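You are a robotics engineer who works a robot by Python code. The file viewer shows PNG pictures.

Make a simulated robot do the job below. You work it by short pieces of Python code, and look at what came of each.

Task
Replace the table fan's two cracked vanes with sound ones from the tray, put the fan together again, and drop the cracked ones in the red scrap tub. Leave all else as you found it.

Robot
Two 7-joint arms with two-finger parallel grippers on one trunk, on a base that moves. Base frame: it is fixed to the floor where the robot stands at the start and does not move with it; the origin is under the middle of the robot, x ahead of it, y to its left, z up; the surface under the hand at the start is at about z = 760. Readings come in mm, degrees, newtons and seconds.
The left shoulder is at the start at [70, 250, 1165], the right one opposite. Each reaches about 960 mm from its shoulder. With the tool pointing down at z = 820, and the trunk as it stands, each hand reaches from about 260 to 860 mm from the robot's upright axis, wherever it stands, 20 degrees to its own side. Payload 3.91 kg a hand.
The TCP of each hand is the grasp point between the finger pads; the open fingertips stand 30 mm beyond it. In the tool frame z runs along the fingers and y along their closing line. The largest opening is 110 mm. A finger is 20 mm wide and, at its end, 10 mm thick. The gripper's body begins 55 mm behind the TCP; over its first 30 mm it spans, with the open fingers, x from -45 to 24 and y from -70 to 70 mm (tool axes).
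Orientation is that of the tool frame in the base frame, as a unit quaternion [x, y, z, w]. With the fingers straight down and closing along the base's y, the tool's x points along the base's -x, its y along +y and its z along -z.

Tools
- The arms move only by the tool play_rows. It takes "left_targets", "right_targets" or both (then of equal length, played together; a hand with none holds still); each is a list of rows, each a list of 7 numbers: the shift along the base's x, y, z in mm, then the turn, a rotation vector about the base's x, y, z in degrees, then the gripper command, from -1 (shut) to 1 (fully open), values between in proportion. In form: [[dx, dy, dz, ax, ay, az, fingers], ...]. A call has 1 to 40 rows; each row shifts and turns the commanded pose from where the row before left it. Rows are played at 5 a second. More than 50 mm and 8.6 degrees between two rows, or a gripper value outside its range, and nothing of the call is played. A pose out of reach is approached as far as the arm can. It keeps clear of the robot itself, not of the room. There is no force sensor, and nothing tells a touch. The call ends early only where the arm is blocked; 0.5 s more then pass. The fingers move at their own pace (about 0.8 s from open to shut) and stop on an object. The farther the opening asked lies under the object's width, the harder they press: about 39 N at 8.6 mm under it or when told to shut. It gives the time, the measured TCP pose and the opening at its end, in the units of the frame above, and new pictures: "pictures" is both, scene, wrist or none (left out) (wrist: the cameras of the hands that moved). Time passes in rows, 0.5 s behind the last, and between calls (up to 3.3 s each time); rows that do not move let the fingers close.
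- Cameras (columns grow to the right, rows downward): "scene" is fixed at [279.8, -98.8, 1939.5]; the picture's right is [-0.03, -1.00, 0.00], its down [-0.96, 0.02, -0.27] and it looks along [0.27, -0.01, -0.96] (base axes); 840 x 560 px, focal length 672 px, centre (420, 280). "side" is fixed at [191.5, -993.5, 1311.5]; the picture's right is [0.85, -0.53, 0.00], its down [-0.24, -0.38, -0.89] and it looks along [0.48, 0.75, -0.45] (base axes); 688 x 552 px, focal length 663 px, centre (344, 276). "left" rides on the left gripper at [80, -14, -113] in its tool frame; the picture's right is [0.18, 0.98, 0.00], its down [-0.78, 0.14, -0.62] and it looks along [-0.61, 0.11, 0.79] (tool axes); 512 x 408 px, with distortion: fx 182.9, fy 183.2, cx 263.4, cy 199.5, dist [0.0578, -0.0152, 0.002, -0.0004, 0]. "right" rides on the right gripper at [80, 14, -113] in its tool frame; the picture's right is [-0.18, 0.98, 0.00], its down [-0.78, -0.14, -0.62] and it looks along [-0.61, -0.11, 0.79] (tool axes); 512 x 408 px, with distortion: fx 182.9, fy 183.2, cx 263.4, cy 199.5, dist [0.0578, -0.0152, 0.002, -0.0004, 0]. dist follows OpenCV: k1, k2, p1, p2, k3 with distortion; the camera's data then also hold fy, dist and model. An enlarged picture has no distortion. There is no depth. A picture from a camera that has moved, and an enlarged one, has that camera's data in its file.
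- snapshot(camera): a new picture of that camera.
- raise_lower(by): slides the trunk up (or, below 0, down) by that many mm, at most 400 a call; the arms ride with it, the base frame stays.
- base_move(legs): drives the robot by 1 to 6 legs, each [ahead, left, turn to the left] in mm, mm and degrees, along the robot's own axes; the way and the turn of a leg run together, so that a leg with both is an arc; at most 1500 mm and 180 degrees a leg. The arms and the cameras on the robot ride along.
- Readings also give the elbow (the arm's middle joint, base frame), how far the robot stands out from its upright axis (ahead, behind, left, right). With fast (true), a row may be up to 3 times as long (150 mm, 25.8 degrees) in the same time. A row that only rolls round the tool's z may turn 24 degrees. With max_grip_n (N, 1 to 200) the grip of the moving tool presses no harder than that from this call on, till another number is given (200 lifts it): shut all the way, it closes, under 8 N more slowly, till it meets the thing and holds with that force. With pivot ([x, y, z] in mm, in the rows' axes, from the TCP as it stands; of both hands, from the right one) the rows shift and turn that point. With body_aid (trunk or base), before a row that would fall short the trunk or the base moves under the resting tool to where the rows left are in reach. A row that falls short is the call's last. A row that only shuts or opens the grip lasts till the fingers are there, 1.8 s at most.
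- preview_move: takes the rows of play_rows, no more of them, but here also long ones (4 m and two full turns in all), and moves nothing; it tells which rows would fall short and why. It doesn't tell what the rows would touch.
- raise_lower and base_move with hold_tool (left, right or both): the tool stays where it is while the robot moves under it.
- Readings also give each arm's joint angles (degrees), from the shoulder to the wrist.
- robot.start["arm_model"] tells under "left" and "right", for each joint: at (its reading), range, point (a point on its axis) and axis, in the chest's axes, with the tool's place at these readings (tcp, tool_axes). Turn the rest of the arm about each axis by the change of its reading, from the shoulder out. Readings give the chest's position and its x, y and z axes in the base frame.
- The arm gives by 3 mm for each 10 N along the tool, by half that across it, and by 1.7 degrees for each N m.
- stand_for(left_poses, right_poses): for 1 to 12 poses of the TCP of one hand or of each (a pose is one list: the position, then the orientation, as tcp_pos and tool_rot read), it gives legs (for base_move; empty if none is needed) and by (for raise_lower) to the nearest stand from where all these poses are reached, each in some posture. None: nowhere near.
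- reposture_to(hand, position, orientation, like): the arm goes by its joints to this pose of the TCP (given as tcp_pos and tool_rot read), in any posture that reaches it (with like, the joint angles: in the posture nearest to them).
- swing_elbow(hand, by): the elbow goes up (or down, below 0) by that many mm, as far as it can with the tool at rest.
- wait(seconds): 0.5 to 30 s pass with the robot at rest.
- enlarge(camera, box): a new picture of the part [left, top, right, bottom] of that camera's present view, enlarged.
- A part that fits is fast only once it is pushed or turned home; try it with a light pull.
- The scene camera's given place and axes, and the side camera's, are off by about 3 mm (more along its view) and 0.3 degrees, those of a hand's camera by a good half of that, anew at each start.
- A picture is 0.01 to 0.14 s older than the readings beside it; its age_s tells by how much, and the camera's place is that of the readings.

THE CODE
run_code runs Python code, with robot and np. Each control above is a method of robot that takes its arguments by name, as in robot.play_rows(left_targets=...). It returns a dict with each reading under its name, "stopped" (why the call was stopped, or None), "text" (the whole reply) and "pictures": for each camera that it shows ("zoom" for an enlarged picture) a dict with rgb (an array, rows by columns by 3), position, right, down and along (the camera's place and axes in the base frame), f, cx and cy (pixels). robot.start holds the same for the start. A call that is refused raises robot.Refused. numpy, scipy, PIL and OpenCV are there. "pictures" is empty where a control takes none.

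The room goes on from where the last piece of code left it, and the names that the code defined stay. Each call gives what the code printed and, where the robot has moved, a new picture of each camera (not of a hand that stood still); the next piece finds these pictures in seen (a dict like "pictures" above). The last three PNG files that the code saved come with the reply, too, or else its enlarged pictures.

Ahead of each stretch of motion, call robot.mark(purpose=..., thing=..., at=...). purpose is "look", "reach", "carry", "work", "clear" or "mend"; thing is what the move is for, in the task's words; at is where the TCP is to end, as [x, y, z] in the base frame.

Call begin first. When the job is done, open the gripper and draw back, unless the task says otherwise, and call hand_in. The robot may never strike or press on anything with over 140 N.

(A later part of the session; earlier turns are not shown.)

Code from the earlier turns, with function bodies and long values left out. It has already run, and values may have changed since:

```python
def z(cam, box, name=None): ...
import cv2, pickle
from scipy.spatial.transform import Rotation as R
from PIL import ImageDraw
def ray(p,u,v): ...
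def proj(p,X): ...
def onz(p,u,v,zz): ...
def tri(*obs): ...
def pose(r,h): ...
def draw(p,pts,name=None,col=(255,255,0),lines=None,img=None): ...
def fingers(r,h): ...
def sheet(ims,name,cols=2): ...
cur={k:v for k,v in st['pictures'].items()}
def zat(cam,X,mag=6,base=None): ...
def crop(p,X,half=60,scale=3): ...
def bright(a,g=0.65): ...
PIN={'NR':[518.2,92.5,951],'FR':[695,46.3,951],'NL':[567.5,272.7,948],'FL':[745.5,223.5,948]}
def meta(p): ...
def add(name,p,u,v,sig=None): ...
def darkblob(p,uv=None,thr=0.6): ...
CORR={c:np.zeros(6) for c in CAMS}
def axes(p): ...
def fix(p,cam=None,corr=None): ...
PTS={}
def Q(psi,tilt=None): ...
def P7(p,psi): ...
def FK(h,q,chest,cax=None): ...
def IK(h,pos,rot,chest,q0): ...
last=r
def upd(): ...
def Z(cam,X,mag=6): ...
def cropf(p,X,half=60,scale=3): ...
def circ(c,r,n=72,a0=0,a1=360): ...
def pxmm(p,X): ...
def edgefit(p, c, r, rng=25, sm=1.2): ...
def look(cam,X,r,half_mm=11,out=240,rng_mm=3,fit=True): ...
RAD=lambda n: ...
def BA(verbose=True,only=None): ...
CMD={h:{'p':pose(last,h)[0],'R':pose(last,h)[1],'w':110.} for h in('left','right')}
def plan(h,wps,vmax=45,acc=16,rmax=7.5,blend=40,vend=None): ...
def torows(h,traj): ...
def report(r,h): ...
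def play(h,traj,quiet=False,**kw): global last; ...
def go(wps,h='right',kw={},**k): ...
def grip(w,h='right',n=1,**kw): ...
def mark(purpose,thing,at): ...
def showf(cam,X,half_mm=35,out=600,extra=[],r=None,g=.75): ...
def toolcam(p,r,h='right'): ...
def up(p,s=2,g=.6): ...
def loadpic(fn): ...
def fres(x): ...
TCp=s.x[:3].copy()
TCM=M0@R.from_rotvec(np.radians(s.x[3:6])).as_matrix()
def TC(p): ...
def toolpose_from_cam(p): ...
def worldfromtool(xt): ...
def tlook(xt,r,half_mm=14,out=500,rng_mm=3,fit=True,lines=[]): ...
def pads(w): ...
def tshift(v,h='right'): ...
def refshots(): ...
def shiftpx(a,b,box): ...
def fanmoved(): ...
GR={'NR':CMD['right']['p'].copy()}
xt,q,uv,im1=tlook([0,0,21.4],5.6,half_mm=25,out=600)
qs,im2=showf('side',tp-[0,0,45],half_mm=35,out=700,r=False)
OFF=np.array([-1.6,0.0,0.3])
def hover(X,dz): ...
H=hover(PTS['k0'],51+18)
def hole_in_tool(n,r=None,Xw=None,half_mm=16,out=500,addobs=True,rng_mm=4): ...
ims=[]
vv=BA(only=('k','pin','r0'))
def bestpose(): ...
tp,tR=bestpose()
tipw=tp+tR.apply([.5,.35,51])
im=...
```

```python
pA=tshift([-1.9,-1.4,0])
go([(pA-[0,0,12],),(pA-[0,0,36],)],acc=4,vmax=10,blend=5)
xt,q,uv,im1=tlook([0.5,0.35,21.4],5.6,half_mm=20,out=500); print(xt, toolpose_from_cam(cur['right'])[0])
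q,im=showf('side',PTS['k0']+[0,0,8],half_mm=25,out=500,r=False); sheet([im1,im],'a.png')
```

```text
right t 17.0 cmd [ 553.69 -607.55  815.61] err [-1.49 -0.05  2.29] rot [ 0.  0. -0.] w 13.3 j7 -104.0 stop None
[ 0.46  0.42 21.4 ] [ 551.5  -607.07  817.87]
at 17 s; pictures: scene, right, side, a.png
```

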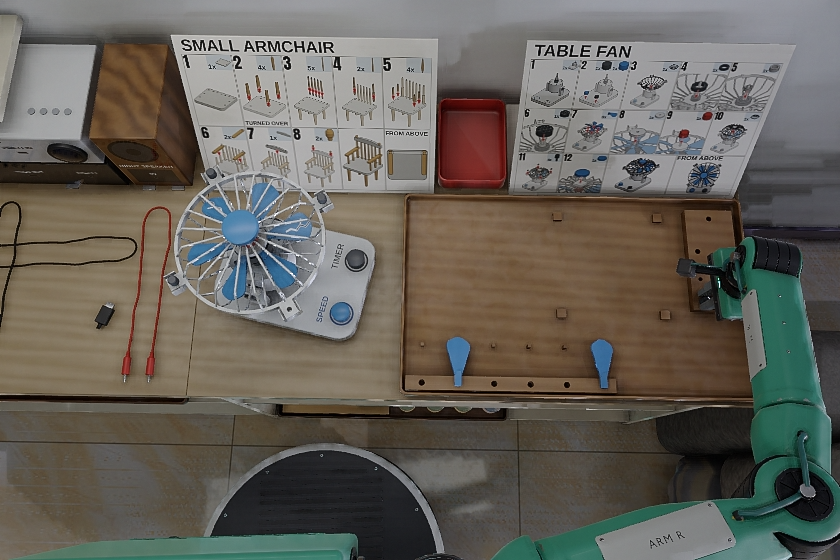

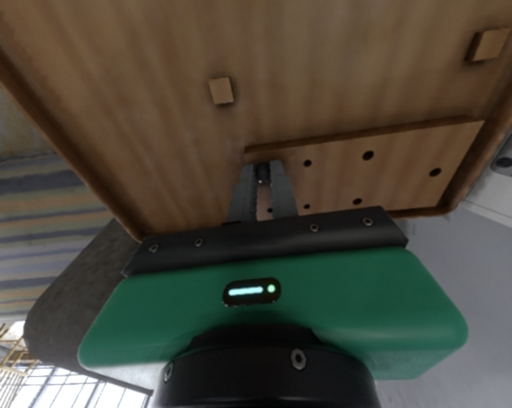

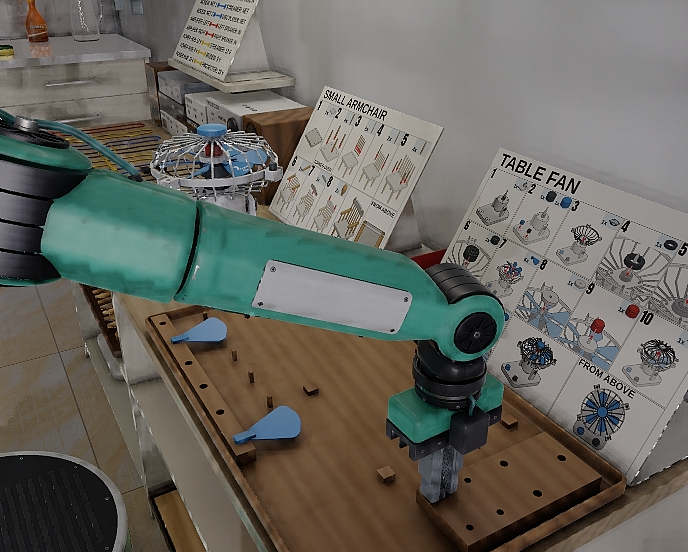

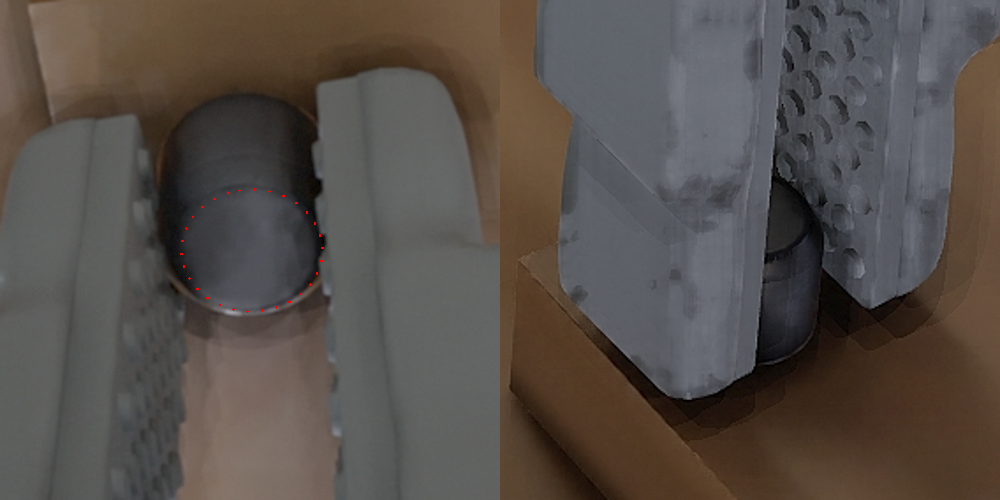

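```python
STOW={'k0':CMD['right']['p'].copy()}
PSI={'NR':30,'FR':-60,'NL':-60,'FL':30}
mark('clear','guard pin in the hole block',CMD['right']['p']+[0,0,40])
grip(27,n=2,quiet=True)
H=hover(PTS['pinFR'],52)
mark('reach','far-right guard pin',PTS['pinFR']+[0,0,21.5])
go([(CMD['right']['p']+[0,0,60],),(H+[-10,-90,45],Q(-60)),(H+[0,0,30],),(H,)],blend=60)
res,im=hole_in_tool('pinFR',half_mm=25,out=600); im.save('a.png')
```

```text
right t 22.9 cmd [ 697.87   44.38 1003.48] err [-0.67 -0.48  2.02] rot [-0.02 -0.26 -0.  ] w 27.5 j7 -58.5 stop None
pinFR predicted [-0.18  0.72 54.16] seen [-0.44 -0.44 54.16] tool [ 695.39   44.23 1005.94] off [-2.48 -0.15  2.46]
at 23 s; pictures: scene, right, side, a.png
```

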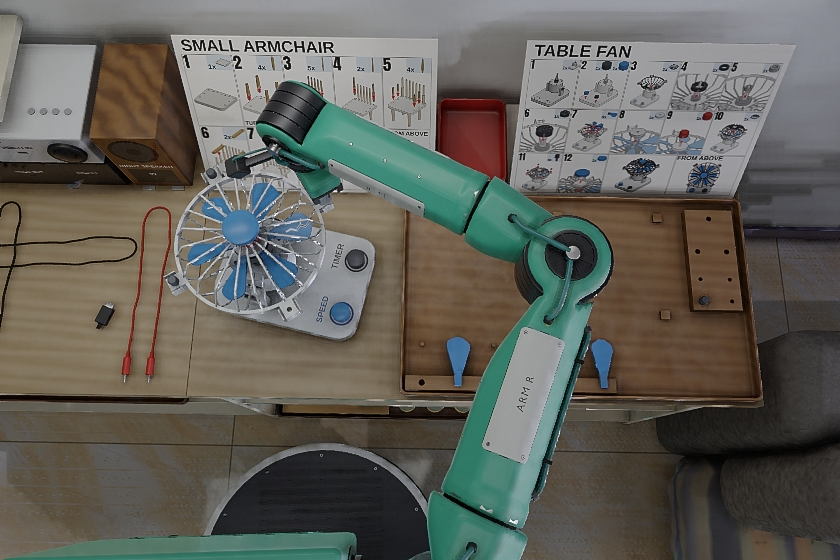

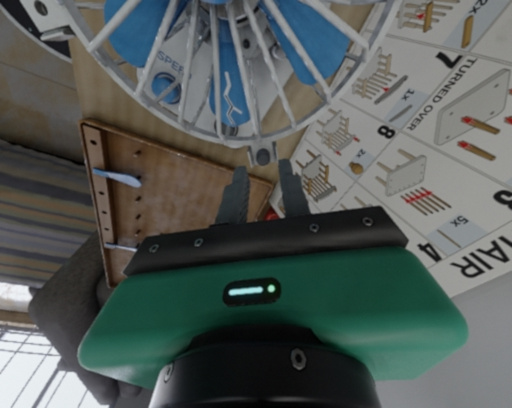

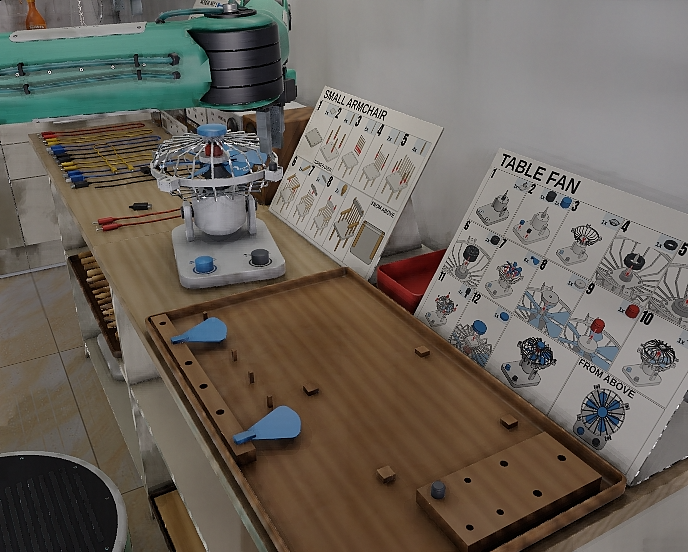

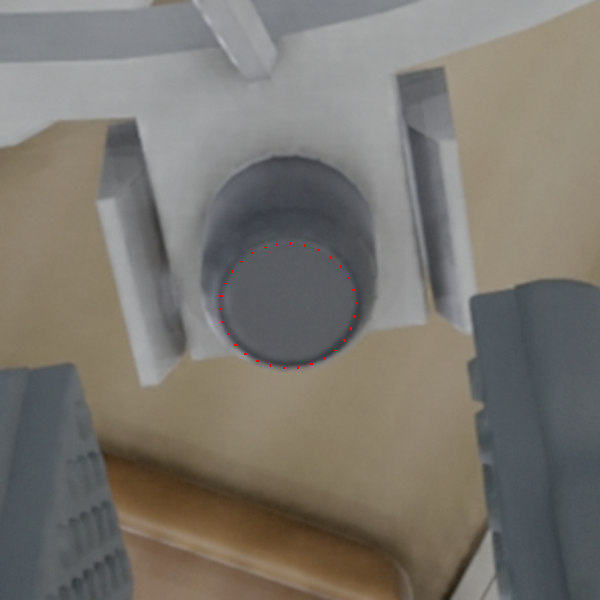

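```python
YC=0.38
def toolz():
    return 0.5*(toolpose_from_cam(cur['right'])[0][2]+last['right_tcp_pos'][2])
def take_pin(n,res,ztop):
    dz=toolz()-ztop; res=onz(TC(cur['right']),*proj(TC(cur['right']),res),dz)
    pA=tshift([res[0],res[1]-YC,0])
    go([(pA-[0,0,dz-21.5-12],),(pA-[0,0,dz-21.5],)],acc=8,blend=5)
    d2=toolz()-ztop
    xt,q,uv,im=tlook([0,YC,21.5],5.6,half_mm=20,out=400); print('before closing',xt,'dz',d2)
    assert np.hypot(xt[0],xt[1]-YC)<1.6 and abs(d2-21.5)<1.5
    p=tshift([xt[0]*.7,xt[1]-YC,0]); Rm=CMD['right']['R']
    return p,Rm,im
def pull_pin(n,res):
    p,Rm,im=take_pin(n,res,PTS['pin'+n][2])
    mark('work','pull a guard pin',p+[0,0,40])
    play('right',[(p,Rm,21),(p,Rm,0),(p,Rm,0),(p,Rm,0)]); GR[n]=p.copy()
    assert 12<last['right_grip_width']<15
    play('right',[(p+[0,0,d],Rm,0) for d in(1.5,4,8,14,22,32,40)])
    xt,q,uv,im1=tlook([0,YC,21.5],5.6,half_mm=20,out=400); print('in hand',xt); fanmoved()
    assert 12<last['right_grip_width']<15
    return xt,[im,im1]
inh,ims=pull_pin('FR',res)
OFFK=np.array([-2.2,-0.3,1.9])
H=PTS['k1']+[0,0,69]-OFFK
mark('carry','guard pin to the hole block in the tray',PTS['k1']+[0,0,35])
go([([690,-70,1020],Q(-65)),(H+[0,10,55],Q(-90)),(H,)],blend=80)
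res,im=hole_in_tool('k1',out=400); sheet(ims+[im],'a.png',3)
```

```text
right t 24.0 cmd [697.34  43.69 971.04] err [-1.04 -1.29  1.56] rot [-0.06 -0.1  -0.  ] w 27.5 j7 -58.4 stop None
before closing [ 0.92  1.18 21.5 ] dz 21.336845178773046
right t 25.1 cmd [697.71  44.65 971.04] err [-1.51 -0.25  3.76] rot [-0.21 -0.14  0.1 ] w 13.2 j7 -58.4 stop None
right t 27.0 cmd [ 697.71   44.65 1011.04] err [-2.51  0.85  2.16] rot [-0.21 -0.14  0.1 ] w 13.2 j7 -58.4 stop None
in hand [ 0.29  0.04 21.5 ]
fan base shift mm: [(array([-0.03,  0.  ]), 0.99), (array([-0.03,  0.02]), 1.0), (array([-0.01,  0.01]), 0.99)]
right t 32.0 cmd [ 593.63 -608.99  849.59] err [-0.23  1.39  1.11] rot [-0.16 -0.   -0.16] w 13.2 j7 -104.6 stop None
k1 predicted [ 0.02 -1.87 68.79] seen [ 0.17 -0.43 68.79] tool [ 593.35 -609.15  851.28] off [-0.28 -0.16  1.68]
at 32 s; pictures: scene, right, side, a.png
```

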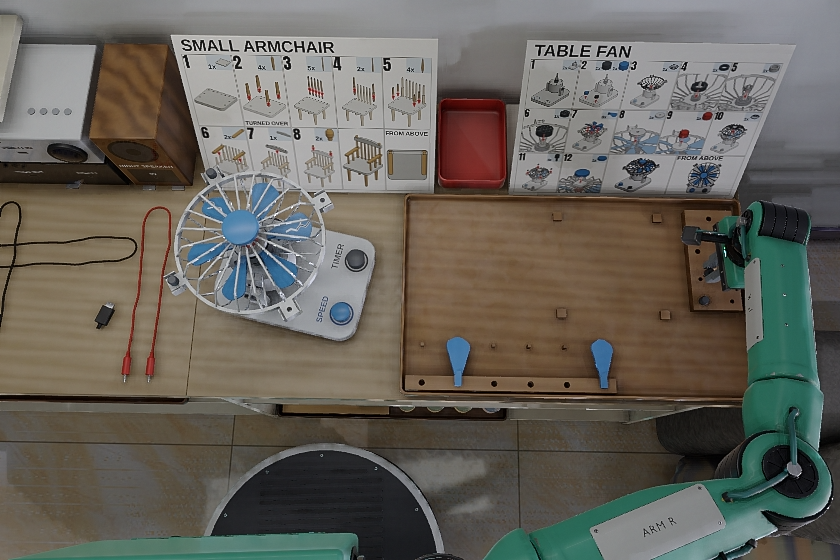

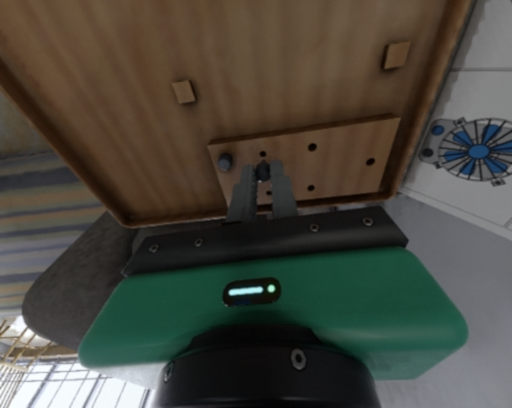

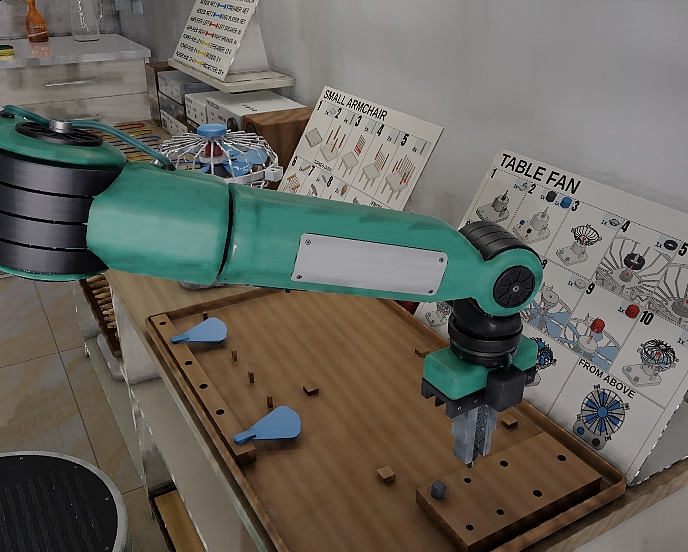

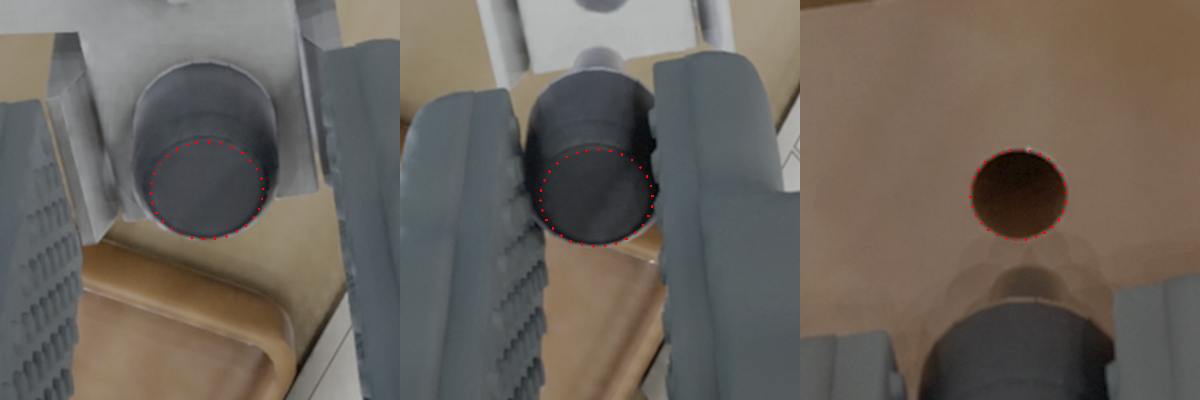

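```python
def curvefit(pf,curves,c,rng=25,sm=1.5):
    """pf: camera with true pose; curves: 3D polylines; gives pixel of c after the best common 2D shift"""
    Ps=[];Ns=[]
    for C in curves:
        P=proj(pf,C); T=np.gradient(P,axis=0); N=np.c_[T[:,1],-T[:,0]]; N/=np.linalg.norm(N,axis=1)[:,None]+1e-9; Ps.append(P);Ns.append(N)
    P=np.vstack(Ps);N=np.vstack(Ns)
    g=cv2.GaussianBlur(np.log(pf['rgb'].astype(np.float32)+12),(0,0),sm); gx=cv2.Sobel(g,cv2.CV_32F,1,0); gy=cv2.Sobel(g,cv2.CV_32F,0,1)
    def score(S):
        U=(P[None,:,0]+S[:,0,None]-.5).astype(np.float32); Vv=(P[None,:,1]+S[:,1,None]-.5).astype(np.float32)
        a=cv2.remap(gx,U,Vv,cv2.INTER_LINEAR); b=cv2.remap(gy,U,Vv,cv2.INTER_LINEAR)
        return np.sqrt(np.linalg.norm(a*N[None,:,0,None]+b*N[None,:,1,None],axis=2)).mean(1)
    s0=np.zeros(2)
    for rr,stp in((rng,1.),(1.5,.2)):
        a=np.arange(-rr,rr+.01,stp); S=np.array(np.meshgrid(a,a)).reshape(2,-1).T+s0; s0=S[score(S).argmax()]
    return proj(pf,c)+s0,P+s0
def tfit(xt,model,half_mm=20,out=400,rng_mm=2.5,lines=[]):
    xt=np.array(xt,float); _,q,_,im=tlook(xt,1,half_mm=half_mm,out=out,fit=False,lines=lines); qt=TC(q)
    uv,P=curvefit(qt,[xt+c for c in model],xt,rng=min(60,int(rng_mm*pxmm(qt,xt))))
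    d=ImageDraw.Draw(im)
    for u,v in P[::3]: d.ellipse([u-.7,v-.7,u+.7,v+.7],fill=(255,0,0))
    return onz(qt,*uv,xt[2]),q,uv,im
PINM=[circ([0,0,0],5.6,60),circ([0,0,2],7.45,40,115,245),circ([0,0,12.8],7.45,40,-70,70)]
xt,q,uv,im0=tfit([0,YC,21.5],PINM); print('in hand',xt)
def stow_pin(k,res,inh):
    dz=toolz()-PTS[k][2]; res=onz(TC(cur['right']),*proj(TC(cur['right']),res),dz)
    pA=tshift([res[0]-inh[0],res[1]-inh[1],0]); D=dz-34.5-0.2
    go([(pA-[0,0,12],),(pA-[0,0,D],)],acc=4,vmax=10,blend=5)
    xt,q,uv,im=tfit([0,YC,21.5],PINM); d2=toolz()-PTS[k][2]; print('seated',xt,'dz',d2)
    assert abs(d2-34.6)<1.6 and np.hypot(*(xt-inh)[:2])<0.6
    STOW[k]=CMD['right']['p'].copy()
    mark('clear','guard pin in the hole block',CMD['right']['p']+[0,0,40]); grip(27,n=2,quiet=True)
    return im
im1=stow_pin('k1',res,xt)
OFFF=np.array([-1.7,0,1.2])
H=PTS['pinNL']+[0,0,52]-OFFF
mark('reach','near-left guard pin',PTS['pinNL']+[0,0,21.5])
go([(CMD['right']['p']+[0,0,60],),([560,-20,1075],Q(-65)),(H+[0,0,70],Q(-60)),(H,)],blend=60)
def pin_in_tool(n,addobs=True):
    tp,tR=toolpose_from_cam(cur['right']); xt=tR.inv().apply(PTS[n]-tp)
    res,q,uv,im=tfit(xt,PINM,rng_mm=3.5)
    if addobs: add(n,q,*uv,sig=0.0006)
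    print(n,'predicted',xt,'seen',res,'off',tp-CMD['right']['p']); return res,im
res,im=pin_in_tool('pinNL'); sheet([im0,im1,im],'a.png',3)
```

```text
in hand [ 0.53  0.1  21.5 ]
right t 33.7 cmd [ 593.12 -609.23  815.8 ] err [-1.12  0.63  1.9 ] rot [-0.08 -0.08 -0.  ] w 13.2 j7 -105.6 stop None
seated [ 0.57  0.03 21.5 ] dz 34.85024890173486
right t 40.7 cmd [ 568.76  269.98 1002.33] err [-0.26  1.22  0.47] rot [ 0.14 -0.21 -0.26] w 27.3 j7 -31.9 stop None
pinNL predicted [-1.38  0.42 51.72] seen [ 0.03 -0.59 51.72] off [-2.85  0.87  0.92]
at 41 s; pictures: scene, right, side, a.png
```

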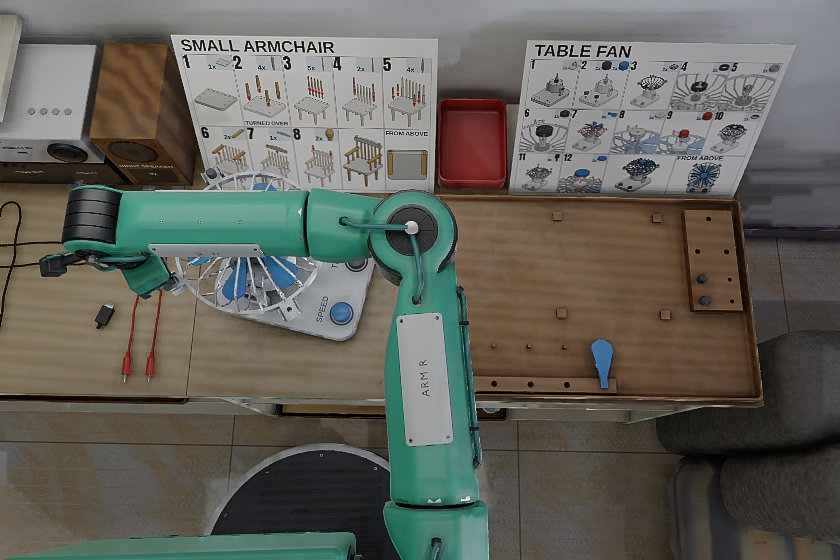

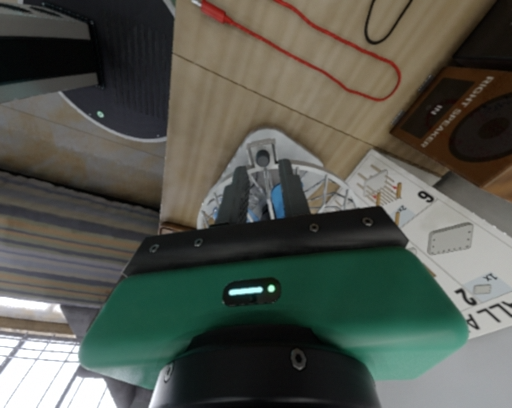

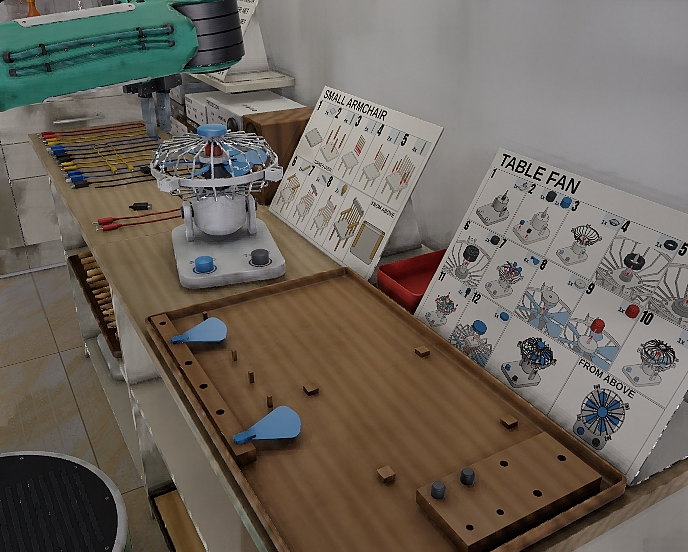

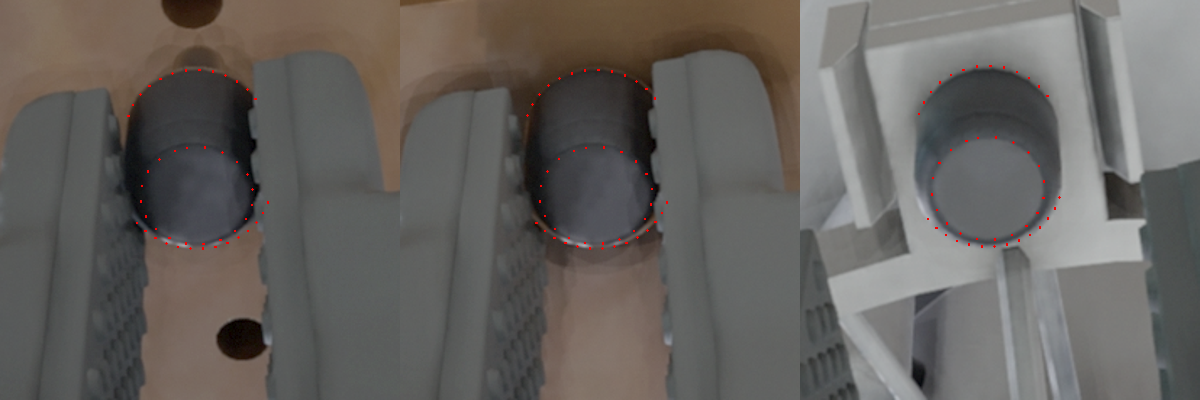

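```python
YC=0.2
def take_pin(n,res,ztop):
    dz=toolz()-ztop; res=onz(TC(cur['right']),*proj(TC(cur['right']),res),dz)
    pA=tshift([res[0],res[1]-YC,0])
    go([(pA-[0,0,dz-21.5-12],),(pA-[0,0,dz-21.5],)],acc=8,blend=5)
    d2=toolz()-ztop
    xt,q,uv,im=tfit([0,YC,21.5],PINM); print('before closing',xt,'dz',d2)
    assert np.hypot(xt[0],xt[1]-YC)<1.8 and abs(d2-21.5)<1.6
    return tshift([xt[0]*.7,(xt[1]-YC)*.9,0]),CMD['right']['R'],im
def pull_pin(n,res):
    p,Rm,im=take_pin(n,res,PTS['pin'+n][2])
    mark('work','pull a guard pin',p+[0,0,40])
    play('right',[(p,Rm,21),(p,Rm,0),(p,Rm,0),(p,Rm,0)]); GR[n]=p.copy()
    assert 12<last['right_grip_width']<15
    play('right',[(p+[0,0,d],Rm,0) for d in(1.5,4,8,14,22,32,40)])
    xt,q,uv,im1=tfit([0,YC,21.5],PINM); print('in hand',xt); fanmoved()
    assert 12<last['right_grip_width']<15
    return xt,[im,im1]
inh,ims=pull_pin('NL',res)
OFFK=np.array([-1.6,0,1.8])
H=PTS['k2']+[0,0,69]-OFFK
mark('carry','guard pin to the hole block in the tray',PTS['k2']+[0,0,35])
go([([555,262,1085],),([530,-30,1075],Q(-65)),(H+[0,10,60],Q(-90)),(H,)],blend=60)
res,im=hole_in_tool('k2',out=400); inh,q,uv,im0=tfit([0,YC,21.5],PINM); print(inh); sheet(ims+[im],'a.png',3)
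```

```text
right t 41.9 cmd [568.03 269.71 972.33] err [-1.03  0.19  2.17] rot [ 0.04 -0.16 -0.26] w 27.3 j7 -31.7 stop None
before closing [ 0.21  0.39 21.5 ] dz 23.236906427447934
Traceback (most recent call last):
  File "code37", line 20, in <module>
    inh,ims=pull_pin('NL',res)
            ~~~~~~~~^^^^^^^^^^
  File "code37", line 12, in pull_pin
    p,Rm,im=take_pin(n,res,PTS['pin'+n][2])
            ~~~~~~~~^^^^^^^^^^^^^^^^^^^^^^^
  File "code37", line 9, in take_pin
    assert np.hypot(xt[0],xt[1]-YC)<1.8 and abs(d2-21.5)<1.6
           ^^^^^^^^^^^^^^^^^^^^^^^^^^^^^^^^^^^^^^^^^^^^^^^^^
AssertionError
at 42 s; pictures: scene, right, side, 173_zoom.png
```

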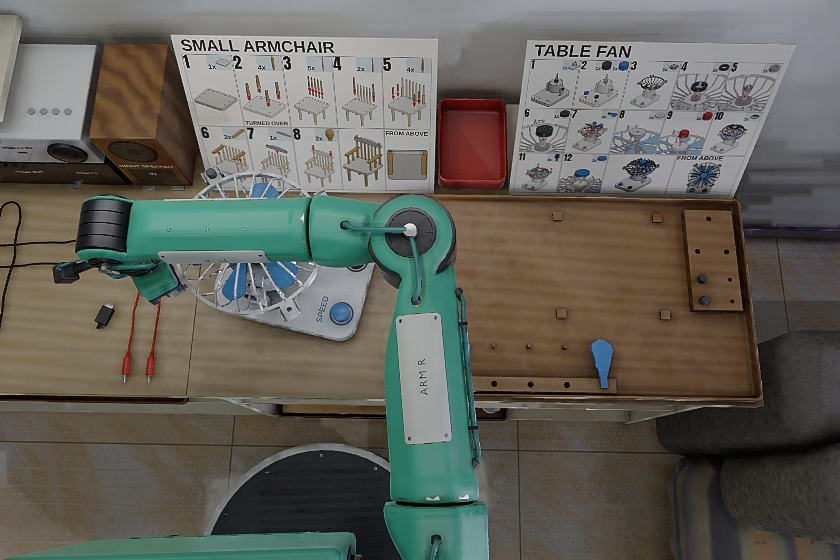

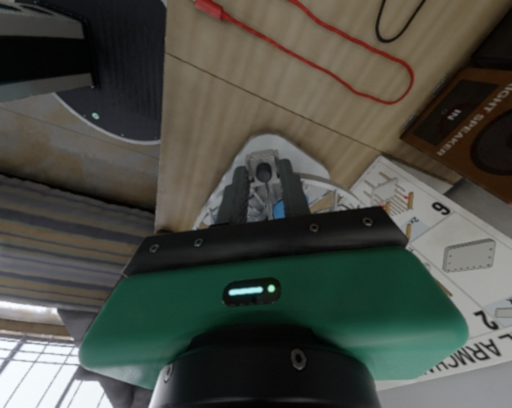

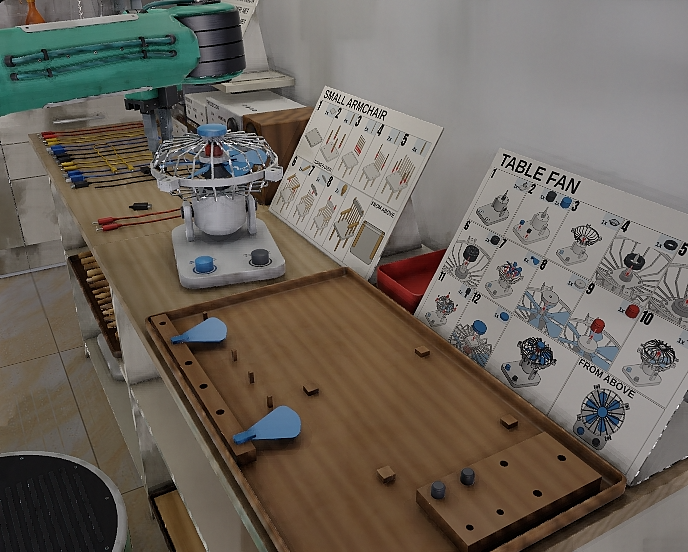

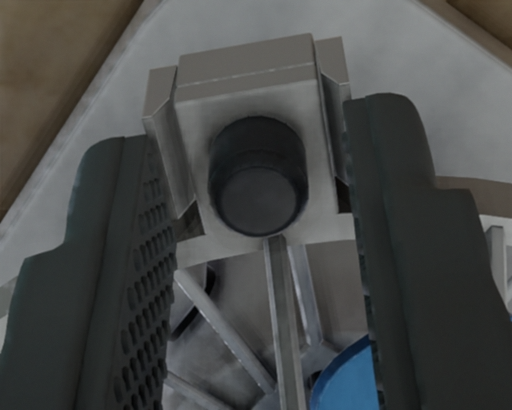

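```python
def close_pull(n,p,Rm):
    mark('work','pull a guard pin',p+[0,0,40])
    play('right',[(p,Rm,21),(p,Rm,0),(p,Rm,0),(p,Rm,0)]); GR[n]=p.copy()
    assert 12<last['right_grip_width']<15
    play('right',[(p+[0,0,d],Rm,0) for d in(1.5,4,8,14,22,32,40)])
    xt,q,uv,im1=tfit([0,YC,21.5],PINM); print('in hand',xt); fanmoved()
    assert 12<last['right_grip_width']<15
    return xt,im1
inh,im1=close_pull('NL',tshift([0,.15,1.0]),CMD['right']['R'])
OFFK=np.array([-1.6,0,1.8])
H=PTS['k2']+[0,0,69]-OFFK
mark('carry','guard pin to the hole block in the tray',PTS['k2']+[0,0,35])
go([([555,262,1085],),([530,-30,1075],Q(-65)),(H+[0,10,60],Q(-90)),(H,)],blend=60)
res,im=hole_in_tool('k2',out=400); inh,q,uv,im0=tfit([0,YC,21.5],PINM); print(inh); sheet([im1,im0,im],'a.png',3)
```

```text
right t 42.9 cmd [568.16 269.79 971.33] err [-1.16  0.31  3.07] rot [ 0.04 -0.16 -0.26] w 13.1 j7 -31.7 stop None
right t 44.8 cmd [ 568.16  269.79 1011.33] err [-0.96  0.91  0.77] rot [ 0.04 -0.16 -0.26] w 13.1 j7 -31.9 stop None
in hand [-0.12  0.13 21.5 ]
fan base shift mm: [(array([-0.03,  0.01]), 0.99), (array([-0.03,  0.02]), 1.0), (array([-0.06,  0.04]), 0.99)]
right t 51.4 cmd [ 550.83 -659.37  849.62] err [-0.03 -0.63  1.28] rot [0.   0.   0.16] w 13.1 j7 -112.4 stop None
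k2 predicted [-0.23 -0.67 68.4 ] seen [-0.26  0.27 68.4 ] tool [ 549.96 -659.02  850.82] off [-0.87  0.36  1.2 ]
[-0.03  0.06 21.5 ]
at 51 s; pictures: scene, right, side, a.png
```

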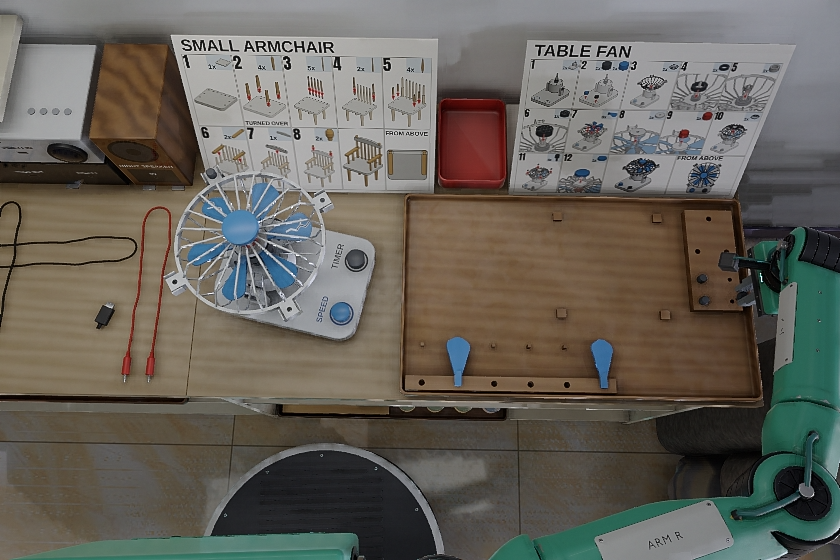

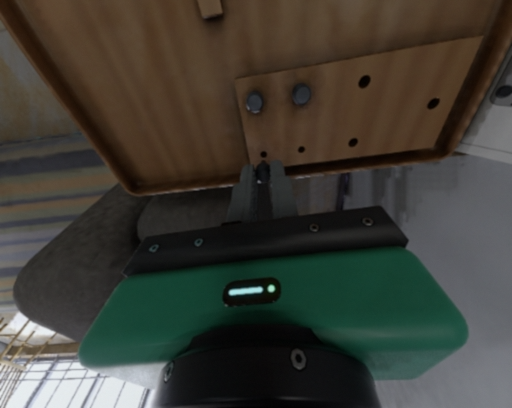

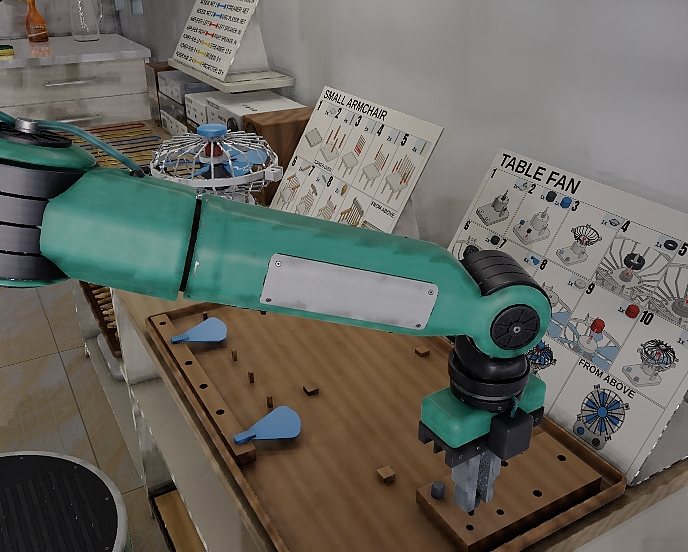

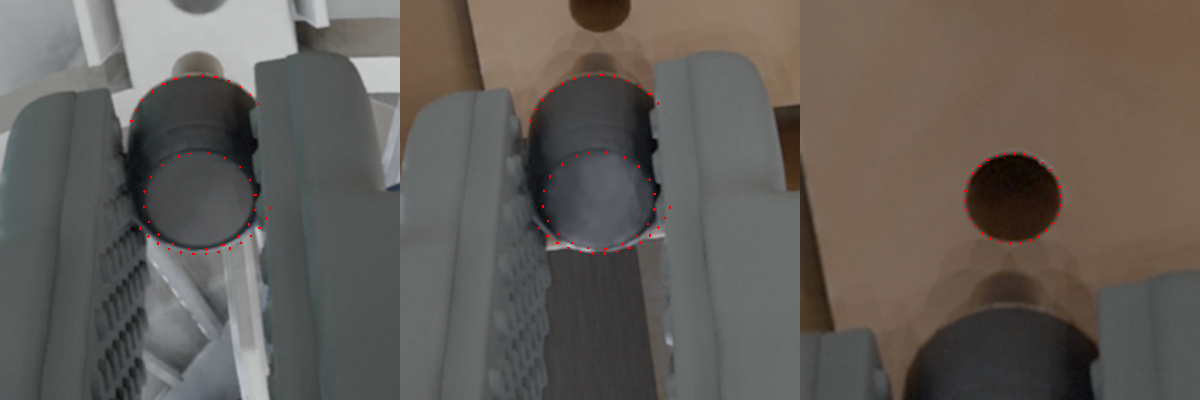

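```python
im1=stow_pin('k2',res,inh)
H=PTS['pinFL']+[0,0,52]-np.array([-1.5,0,1.5])
mark('reach','far-left guard pin',PTS['pinFL']+[0,0,21.5])
go([(CMD['right']['p']+[0,0,70],),([680,0,1075],Q(0)),(H+[0,0,65],Q(30)),(H,)],blend=60)
res,im=pin_in_tool('pinFL'); sheet([im1,im],'a.png',2)
```

```text
right t 52.9 cmd [ 551.04 -659.61  815.88] err [-0.84  1.51  0.42] rot [0.   0.   0.16] w 13.1 j7 -113.6 stop None
seated [-0.01  0.07 21.5 ] dz 34.258211700782
right t 59.9 cmd [ 745.69  221.91 1002.39] err [0.41 2.99 1.81] rot [0.   0.   0.13] w 27.2 j7 -151.9 stop None
pinFL predicted [ 2.43 -2.05 52.17] seen [ 1.85 -2.08 52.17] off [-0.43  3.05  1.66]
at 60 s; pictures: scene, right, side, a.png
```

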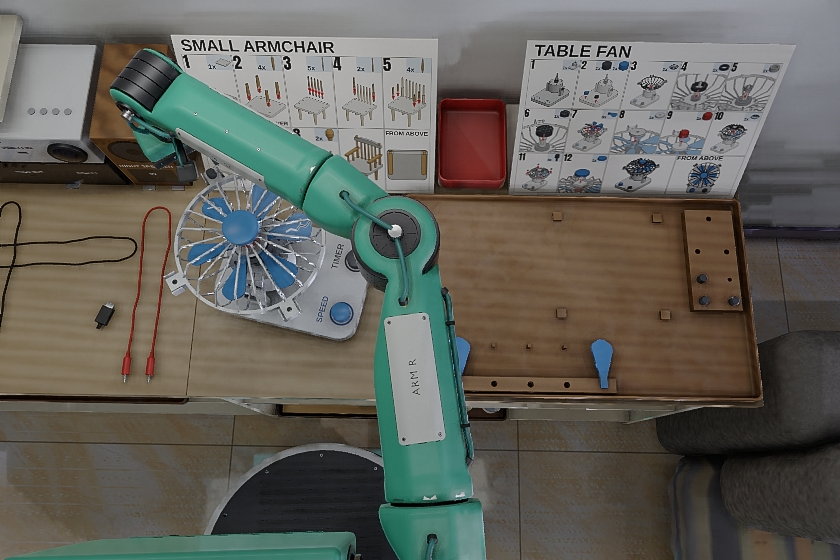

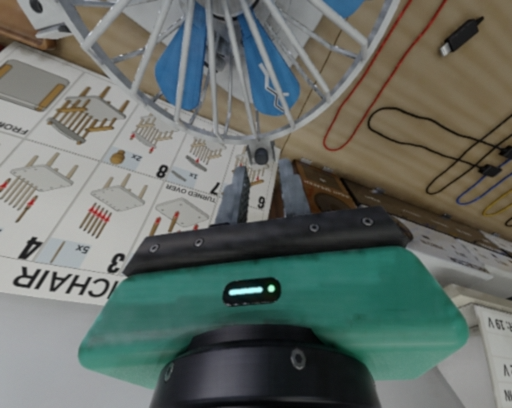

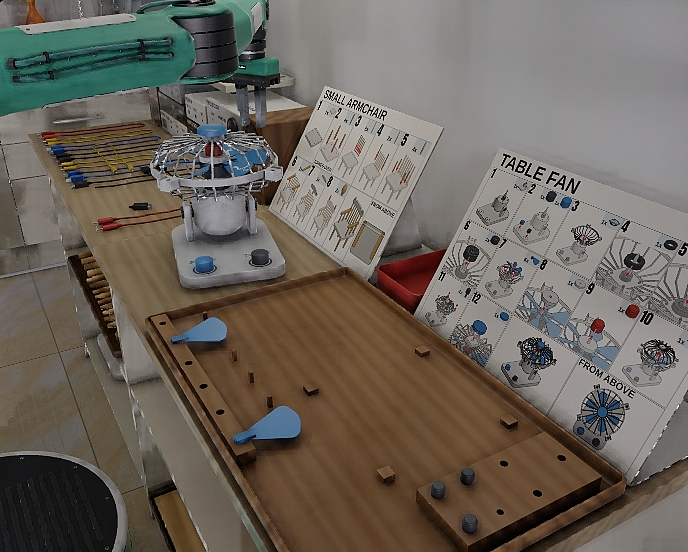

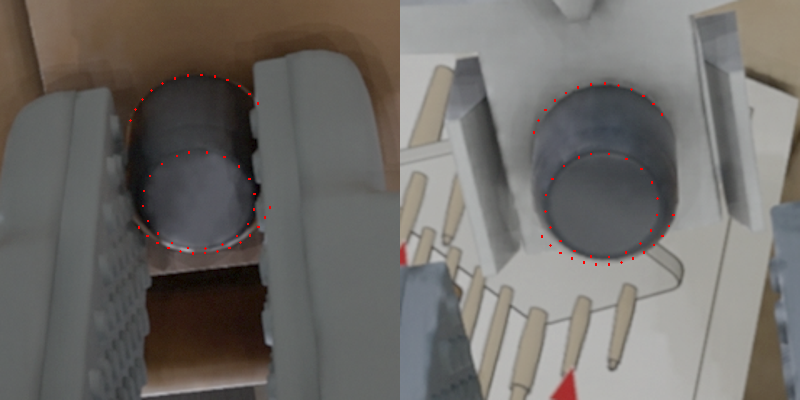

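```python
PINM=[circ([0,0,0],5.6,60),circ([0,0,2.6],7.3,40,115,245),circ([0,0,12.8],7.4,40,-70,70)]
def take_pin(n,res,ztop):
    dz=toolz()-ztop; res=onz(TC(cur['right']),*proj(TC(cur['right']),res),dz)
    pA=tshift([res[0],res[1]-YC,0])
    go([(pA-[0,0,dz-21.5-12],),(pA-[0,0,dz-21.3],)],acc=8,blend=5)
    d2=toolz()-ztop
    xt,q,uv,im=tfit([0,YC,21.5],PINM); print('before closing',xt,'dz',d2)
    assert np.hypot(xt[0],xt[1]-YC)<2.5 and abs(d2-21.5)<2.2
    return tshift([xt[0]*.7,(xt[1]-YC)*.9,np.clip((d2-21.5)*.5,-.5,1)]),CMD['right']['R'],im
p,Rm,im0=take_pin('FL',res,PTS['pinFL'][2])
inh,im1=close_pull('FL',p,Rm)
H=PTS['k3']+[0,0,69]-np.array([-1,.4,1.4])
mark('carry','guard pin to the hole block in the tray',PTS['k3']+[0,0,35])
go([([742,215,1085],),([680,-30,1075],Q(-5)),(H+[0,10,60],Q(-90)),(H,)],blend=60)
res,im=hole_in_tool('k3',out=400); inh,q,uv,im2=tfit([0,YC,21.5],PINM); print(inh); sheet([im0,im1,im2,im],'a.png',4)
```

```text
right t 61.8 cmd [745.26 219.02 971.45] err [-0.06  0.88  1.45] rot [0.   0.   0.02] w 27.2 j7 -151.5 stop None
before closing [-1.56  1.72 21.5 ] dz 21.575390179208966
right t 62.8 cmd [745.52 220.75 971.41] err [-1.82 -0.65  1.49] rot [-0.06  0.22  0.02] w 13.2 j7 -151.6 stop None
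right t 64.7 cmd [ 745.52  220.75 1011.41] err [-2.42 -1.45  1.49] rot [-0.06  0.22  0.02] w 13.2 j7 -151.5 stop None
in hand [-2.01  0.01 21.5 ]
fan base shift mm: [(array([-0.04,  0.  ]), 0.98), (array([-0.04,  0.02]), 0.99), (array([-0.03,  0.03]), 0.99)]
right t 71.0 cmd [ 590.09 -661.56  850.04] err [ 0.51 -1.24  1.06] rot [0.   0.   0.16] w 13.2 j7 -115.7 stop None
k3 predicted [ 0.7   0.27 69.77] seen [ 1.46  0.11 69.77] tool [ 588.96 -661.85  852.21] off [-1.13 -0.3   2.17]
[-1.88  0.08 21.5 ]
at 71 s; pictures: scene, right, side, a.png
```

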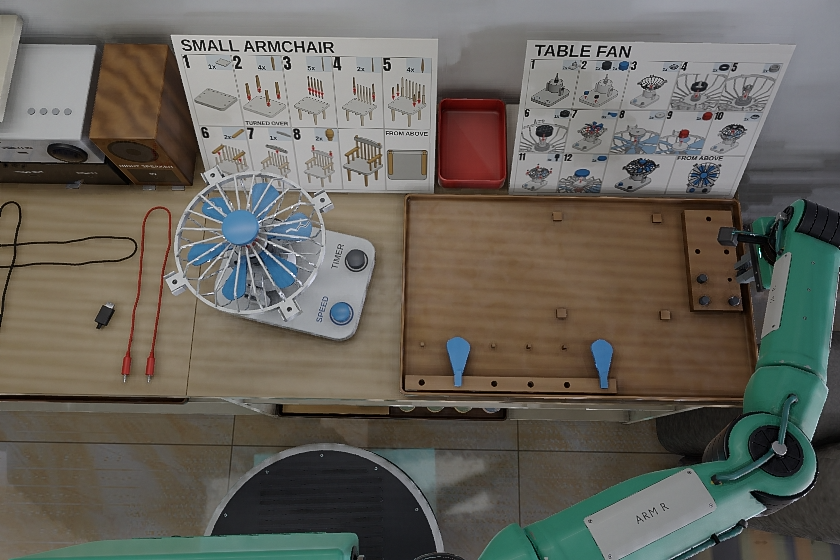

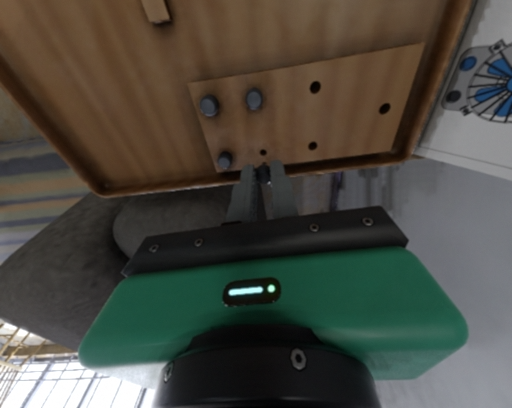

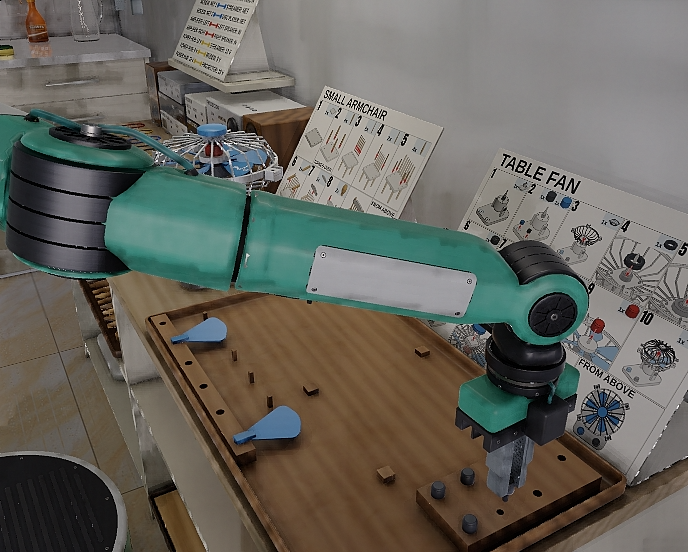

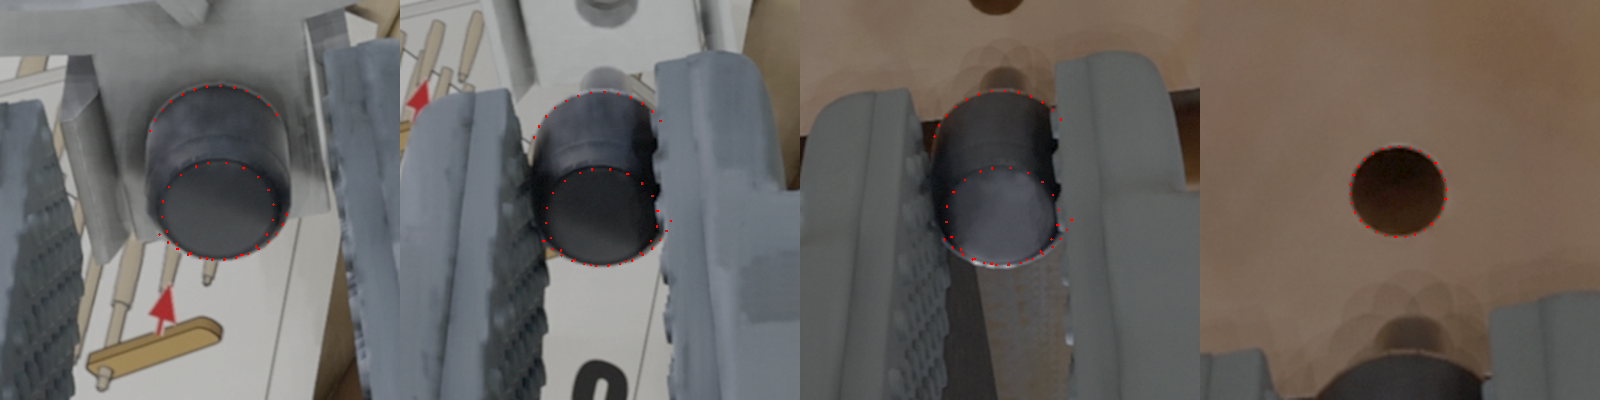

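```python
def fresh(cams=('right',)):
    for c in cams: cur[c]=robot.snapshot(camera=c)['pictures'][c]
print(cur['right']['position']); fresh(); print(cur['right']['position'])
res,im=hole_in_tool('k3',out=400,addobs=False)
vv=BA(only=('pin','k0'))
FC=np.mean([PTS['pin'+n] for n in PIN],0); print('fan centre',FC,[ (round(np.hypot(*(PTS['pin'+n]-FC)[:2]),2),round(np.degrees(np.arctan2(*(PTS['pin'+n]-FC)[1::-1])),2)) for n in PIN])
B=np.array([FC[0],FC[1],1004])
qa,ia=showf('side',B-[0,0,12],half_mm=42,out=700,r=False,extra=[circ(B,27),circ(B-[0,0,10],27)])
qb,ib=showf('scene',B,half_mm=42,out=700,r=False,extra=[circ(B,27),circ(B-[0,0,10],27)])
sheet([ia,ib],'a.png')
RS=z('scene',[535,195,695,335],'b.png'); RS['cam']='scene'
```

```text
[ 603.5 -582.4  965.3]
[ 603.5 -582.4  965.3]
k3 predicted [ 0.7   0.27 69.77] seen [ 1.46  0.09 69.77] tool [ 588.96 -661.85  852.21] off [-1.13 -0.3   2.17]
scene [-0.26  0.94  3.26  0.12  0.08 -0.02] [1.51 1.74 0.92 0.09 0.07 0.04]
side [-1.77  5.78 -1.89  0.01  0.09  0.07] [1.08 1.34 0.93 0.07 0.06 0.06]
left [-0.16 -0.43 -0.47  0.    0.03 -0.04] [0.96 1.04 1.05 0.12 0.13 0.1 ]
right [-0.24  0.04 -4.19 -0.05  0.15  0.02] [0.38 0.5  0.57 0.08 0.06 0.06]
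k0 [ 552.44 -607.26  782.39] [0.41 0.45 0.85] maxres 0.22
pinFL [743.75 222.7  951.98] [0.49 0.45 0.84] maxres 0.45
pinFR [695.96  44.95 952.01] [0.39 0.39 0.8 ] maxres 0.18
pinNL [566.44 270.56 951.46] [0.39 0.42 0.8 ] maxres 0.25
pinNR [518.6   92.93 951.91] [0.33 0.35 0.78] maxres 0.16
fan centre [631.19 157.78 951.84] [(np.float64(129.93), np.float64(-150.06)), (np.float64(130.1), np.float64(-60.14)), (np.float64(130.04), np.float64(119.86)), (np.float64(129.94), np.float64(29.97))]
at 71 s; pictures: a.png, b.png
```

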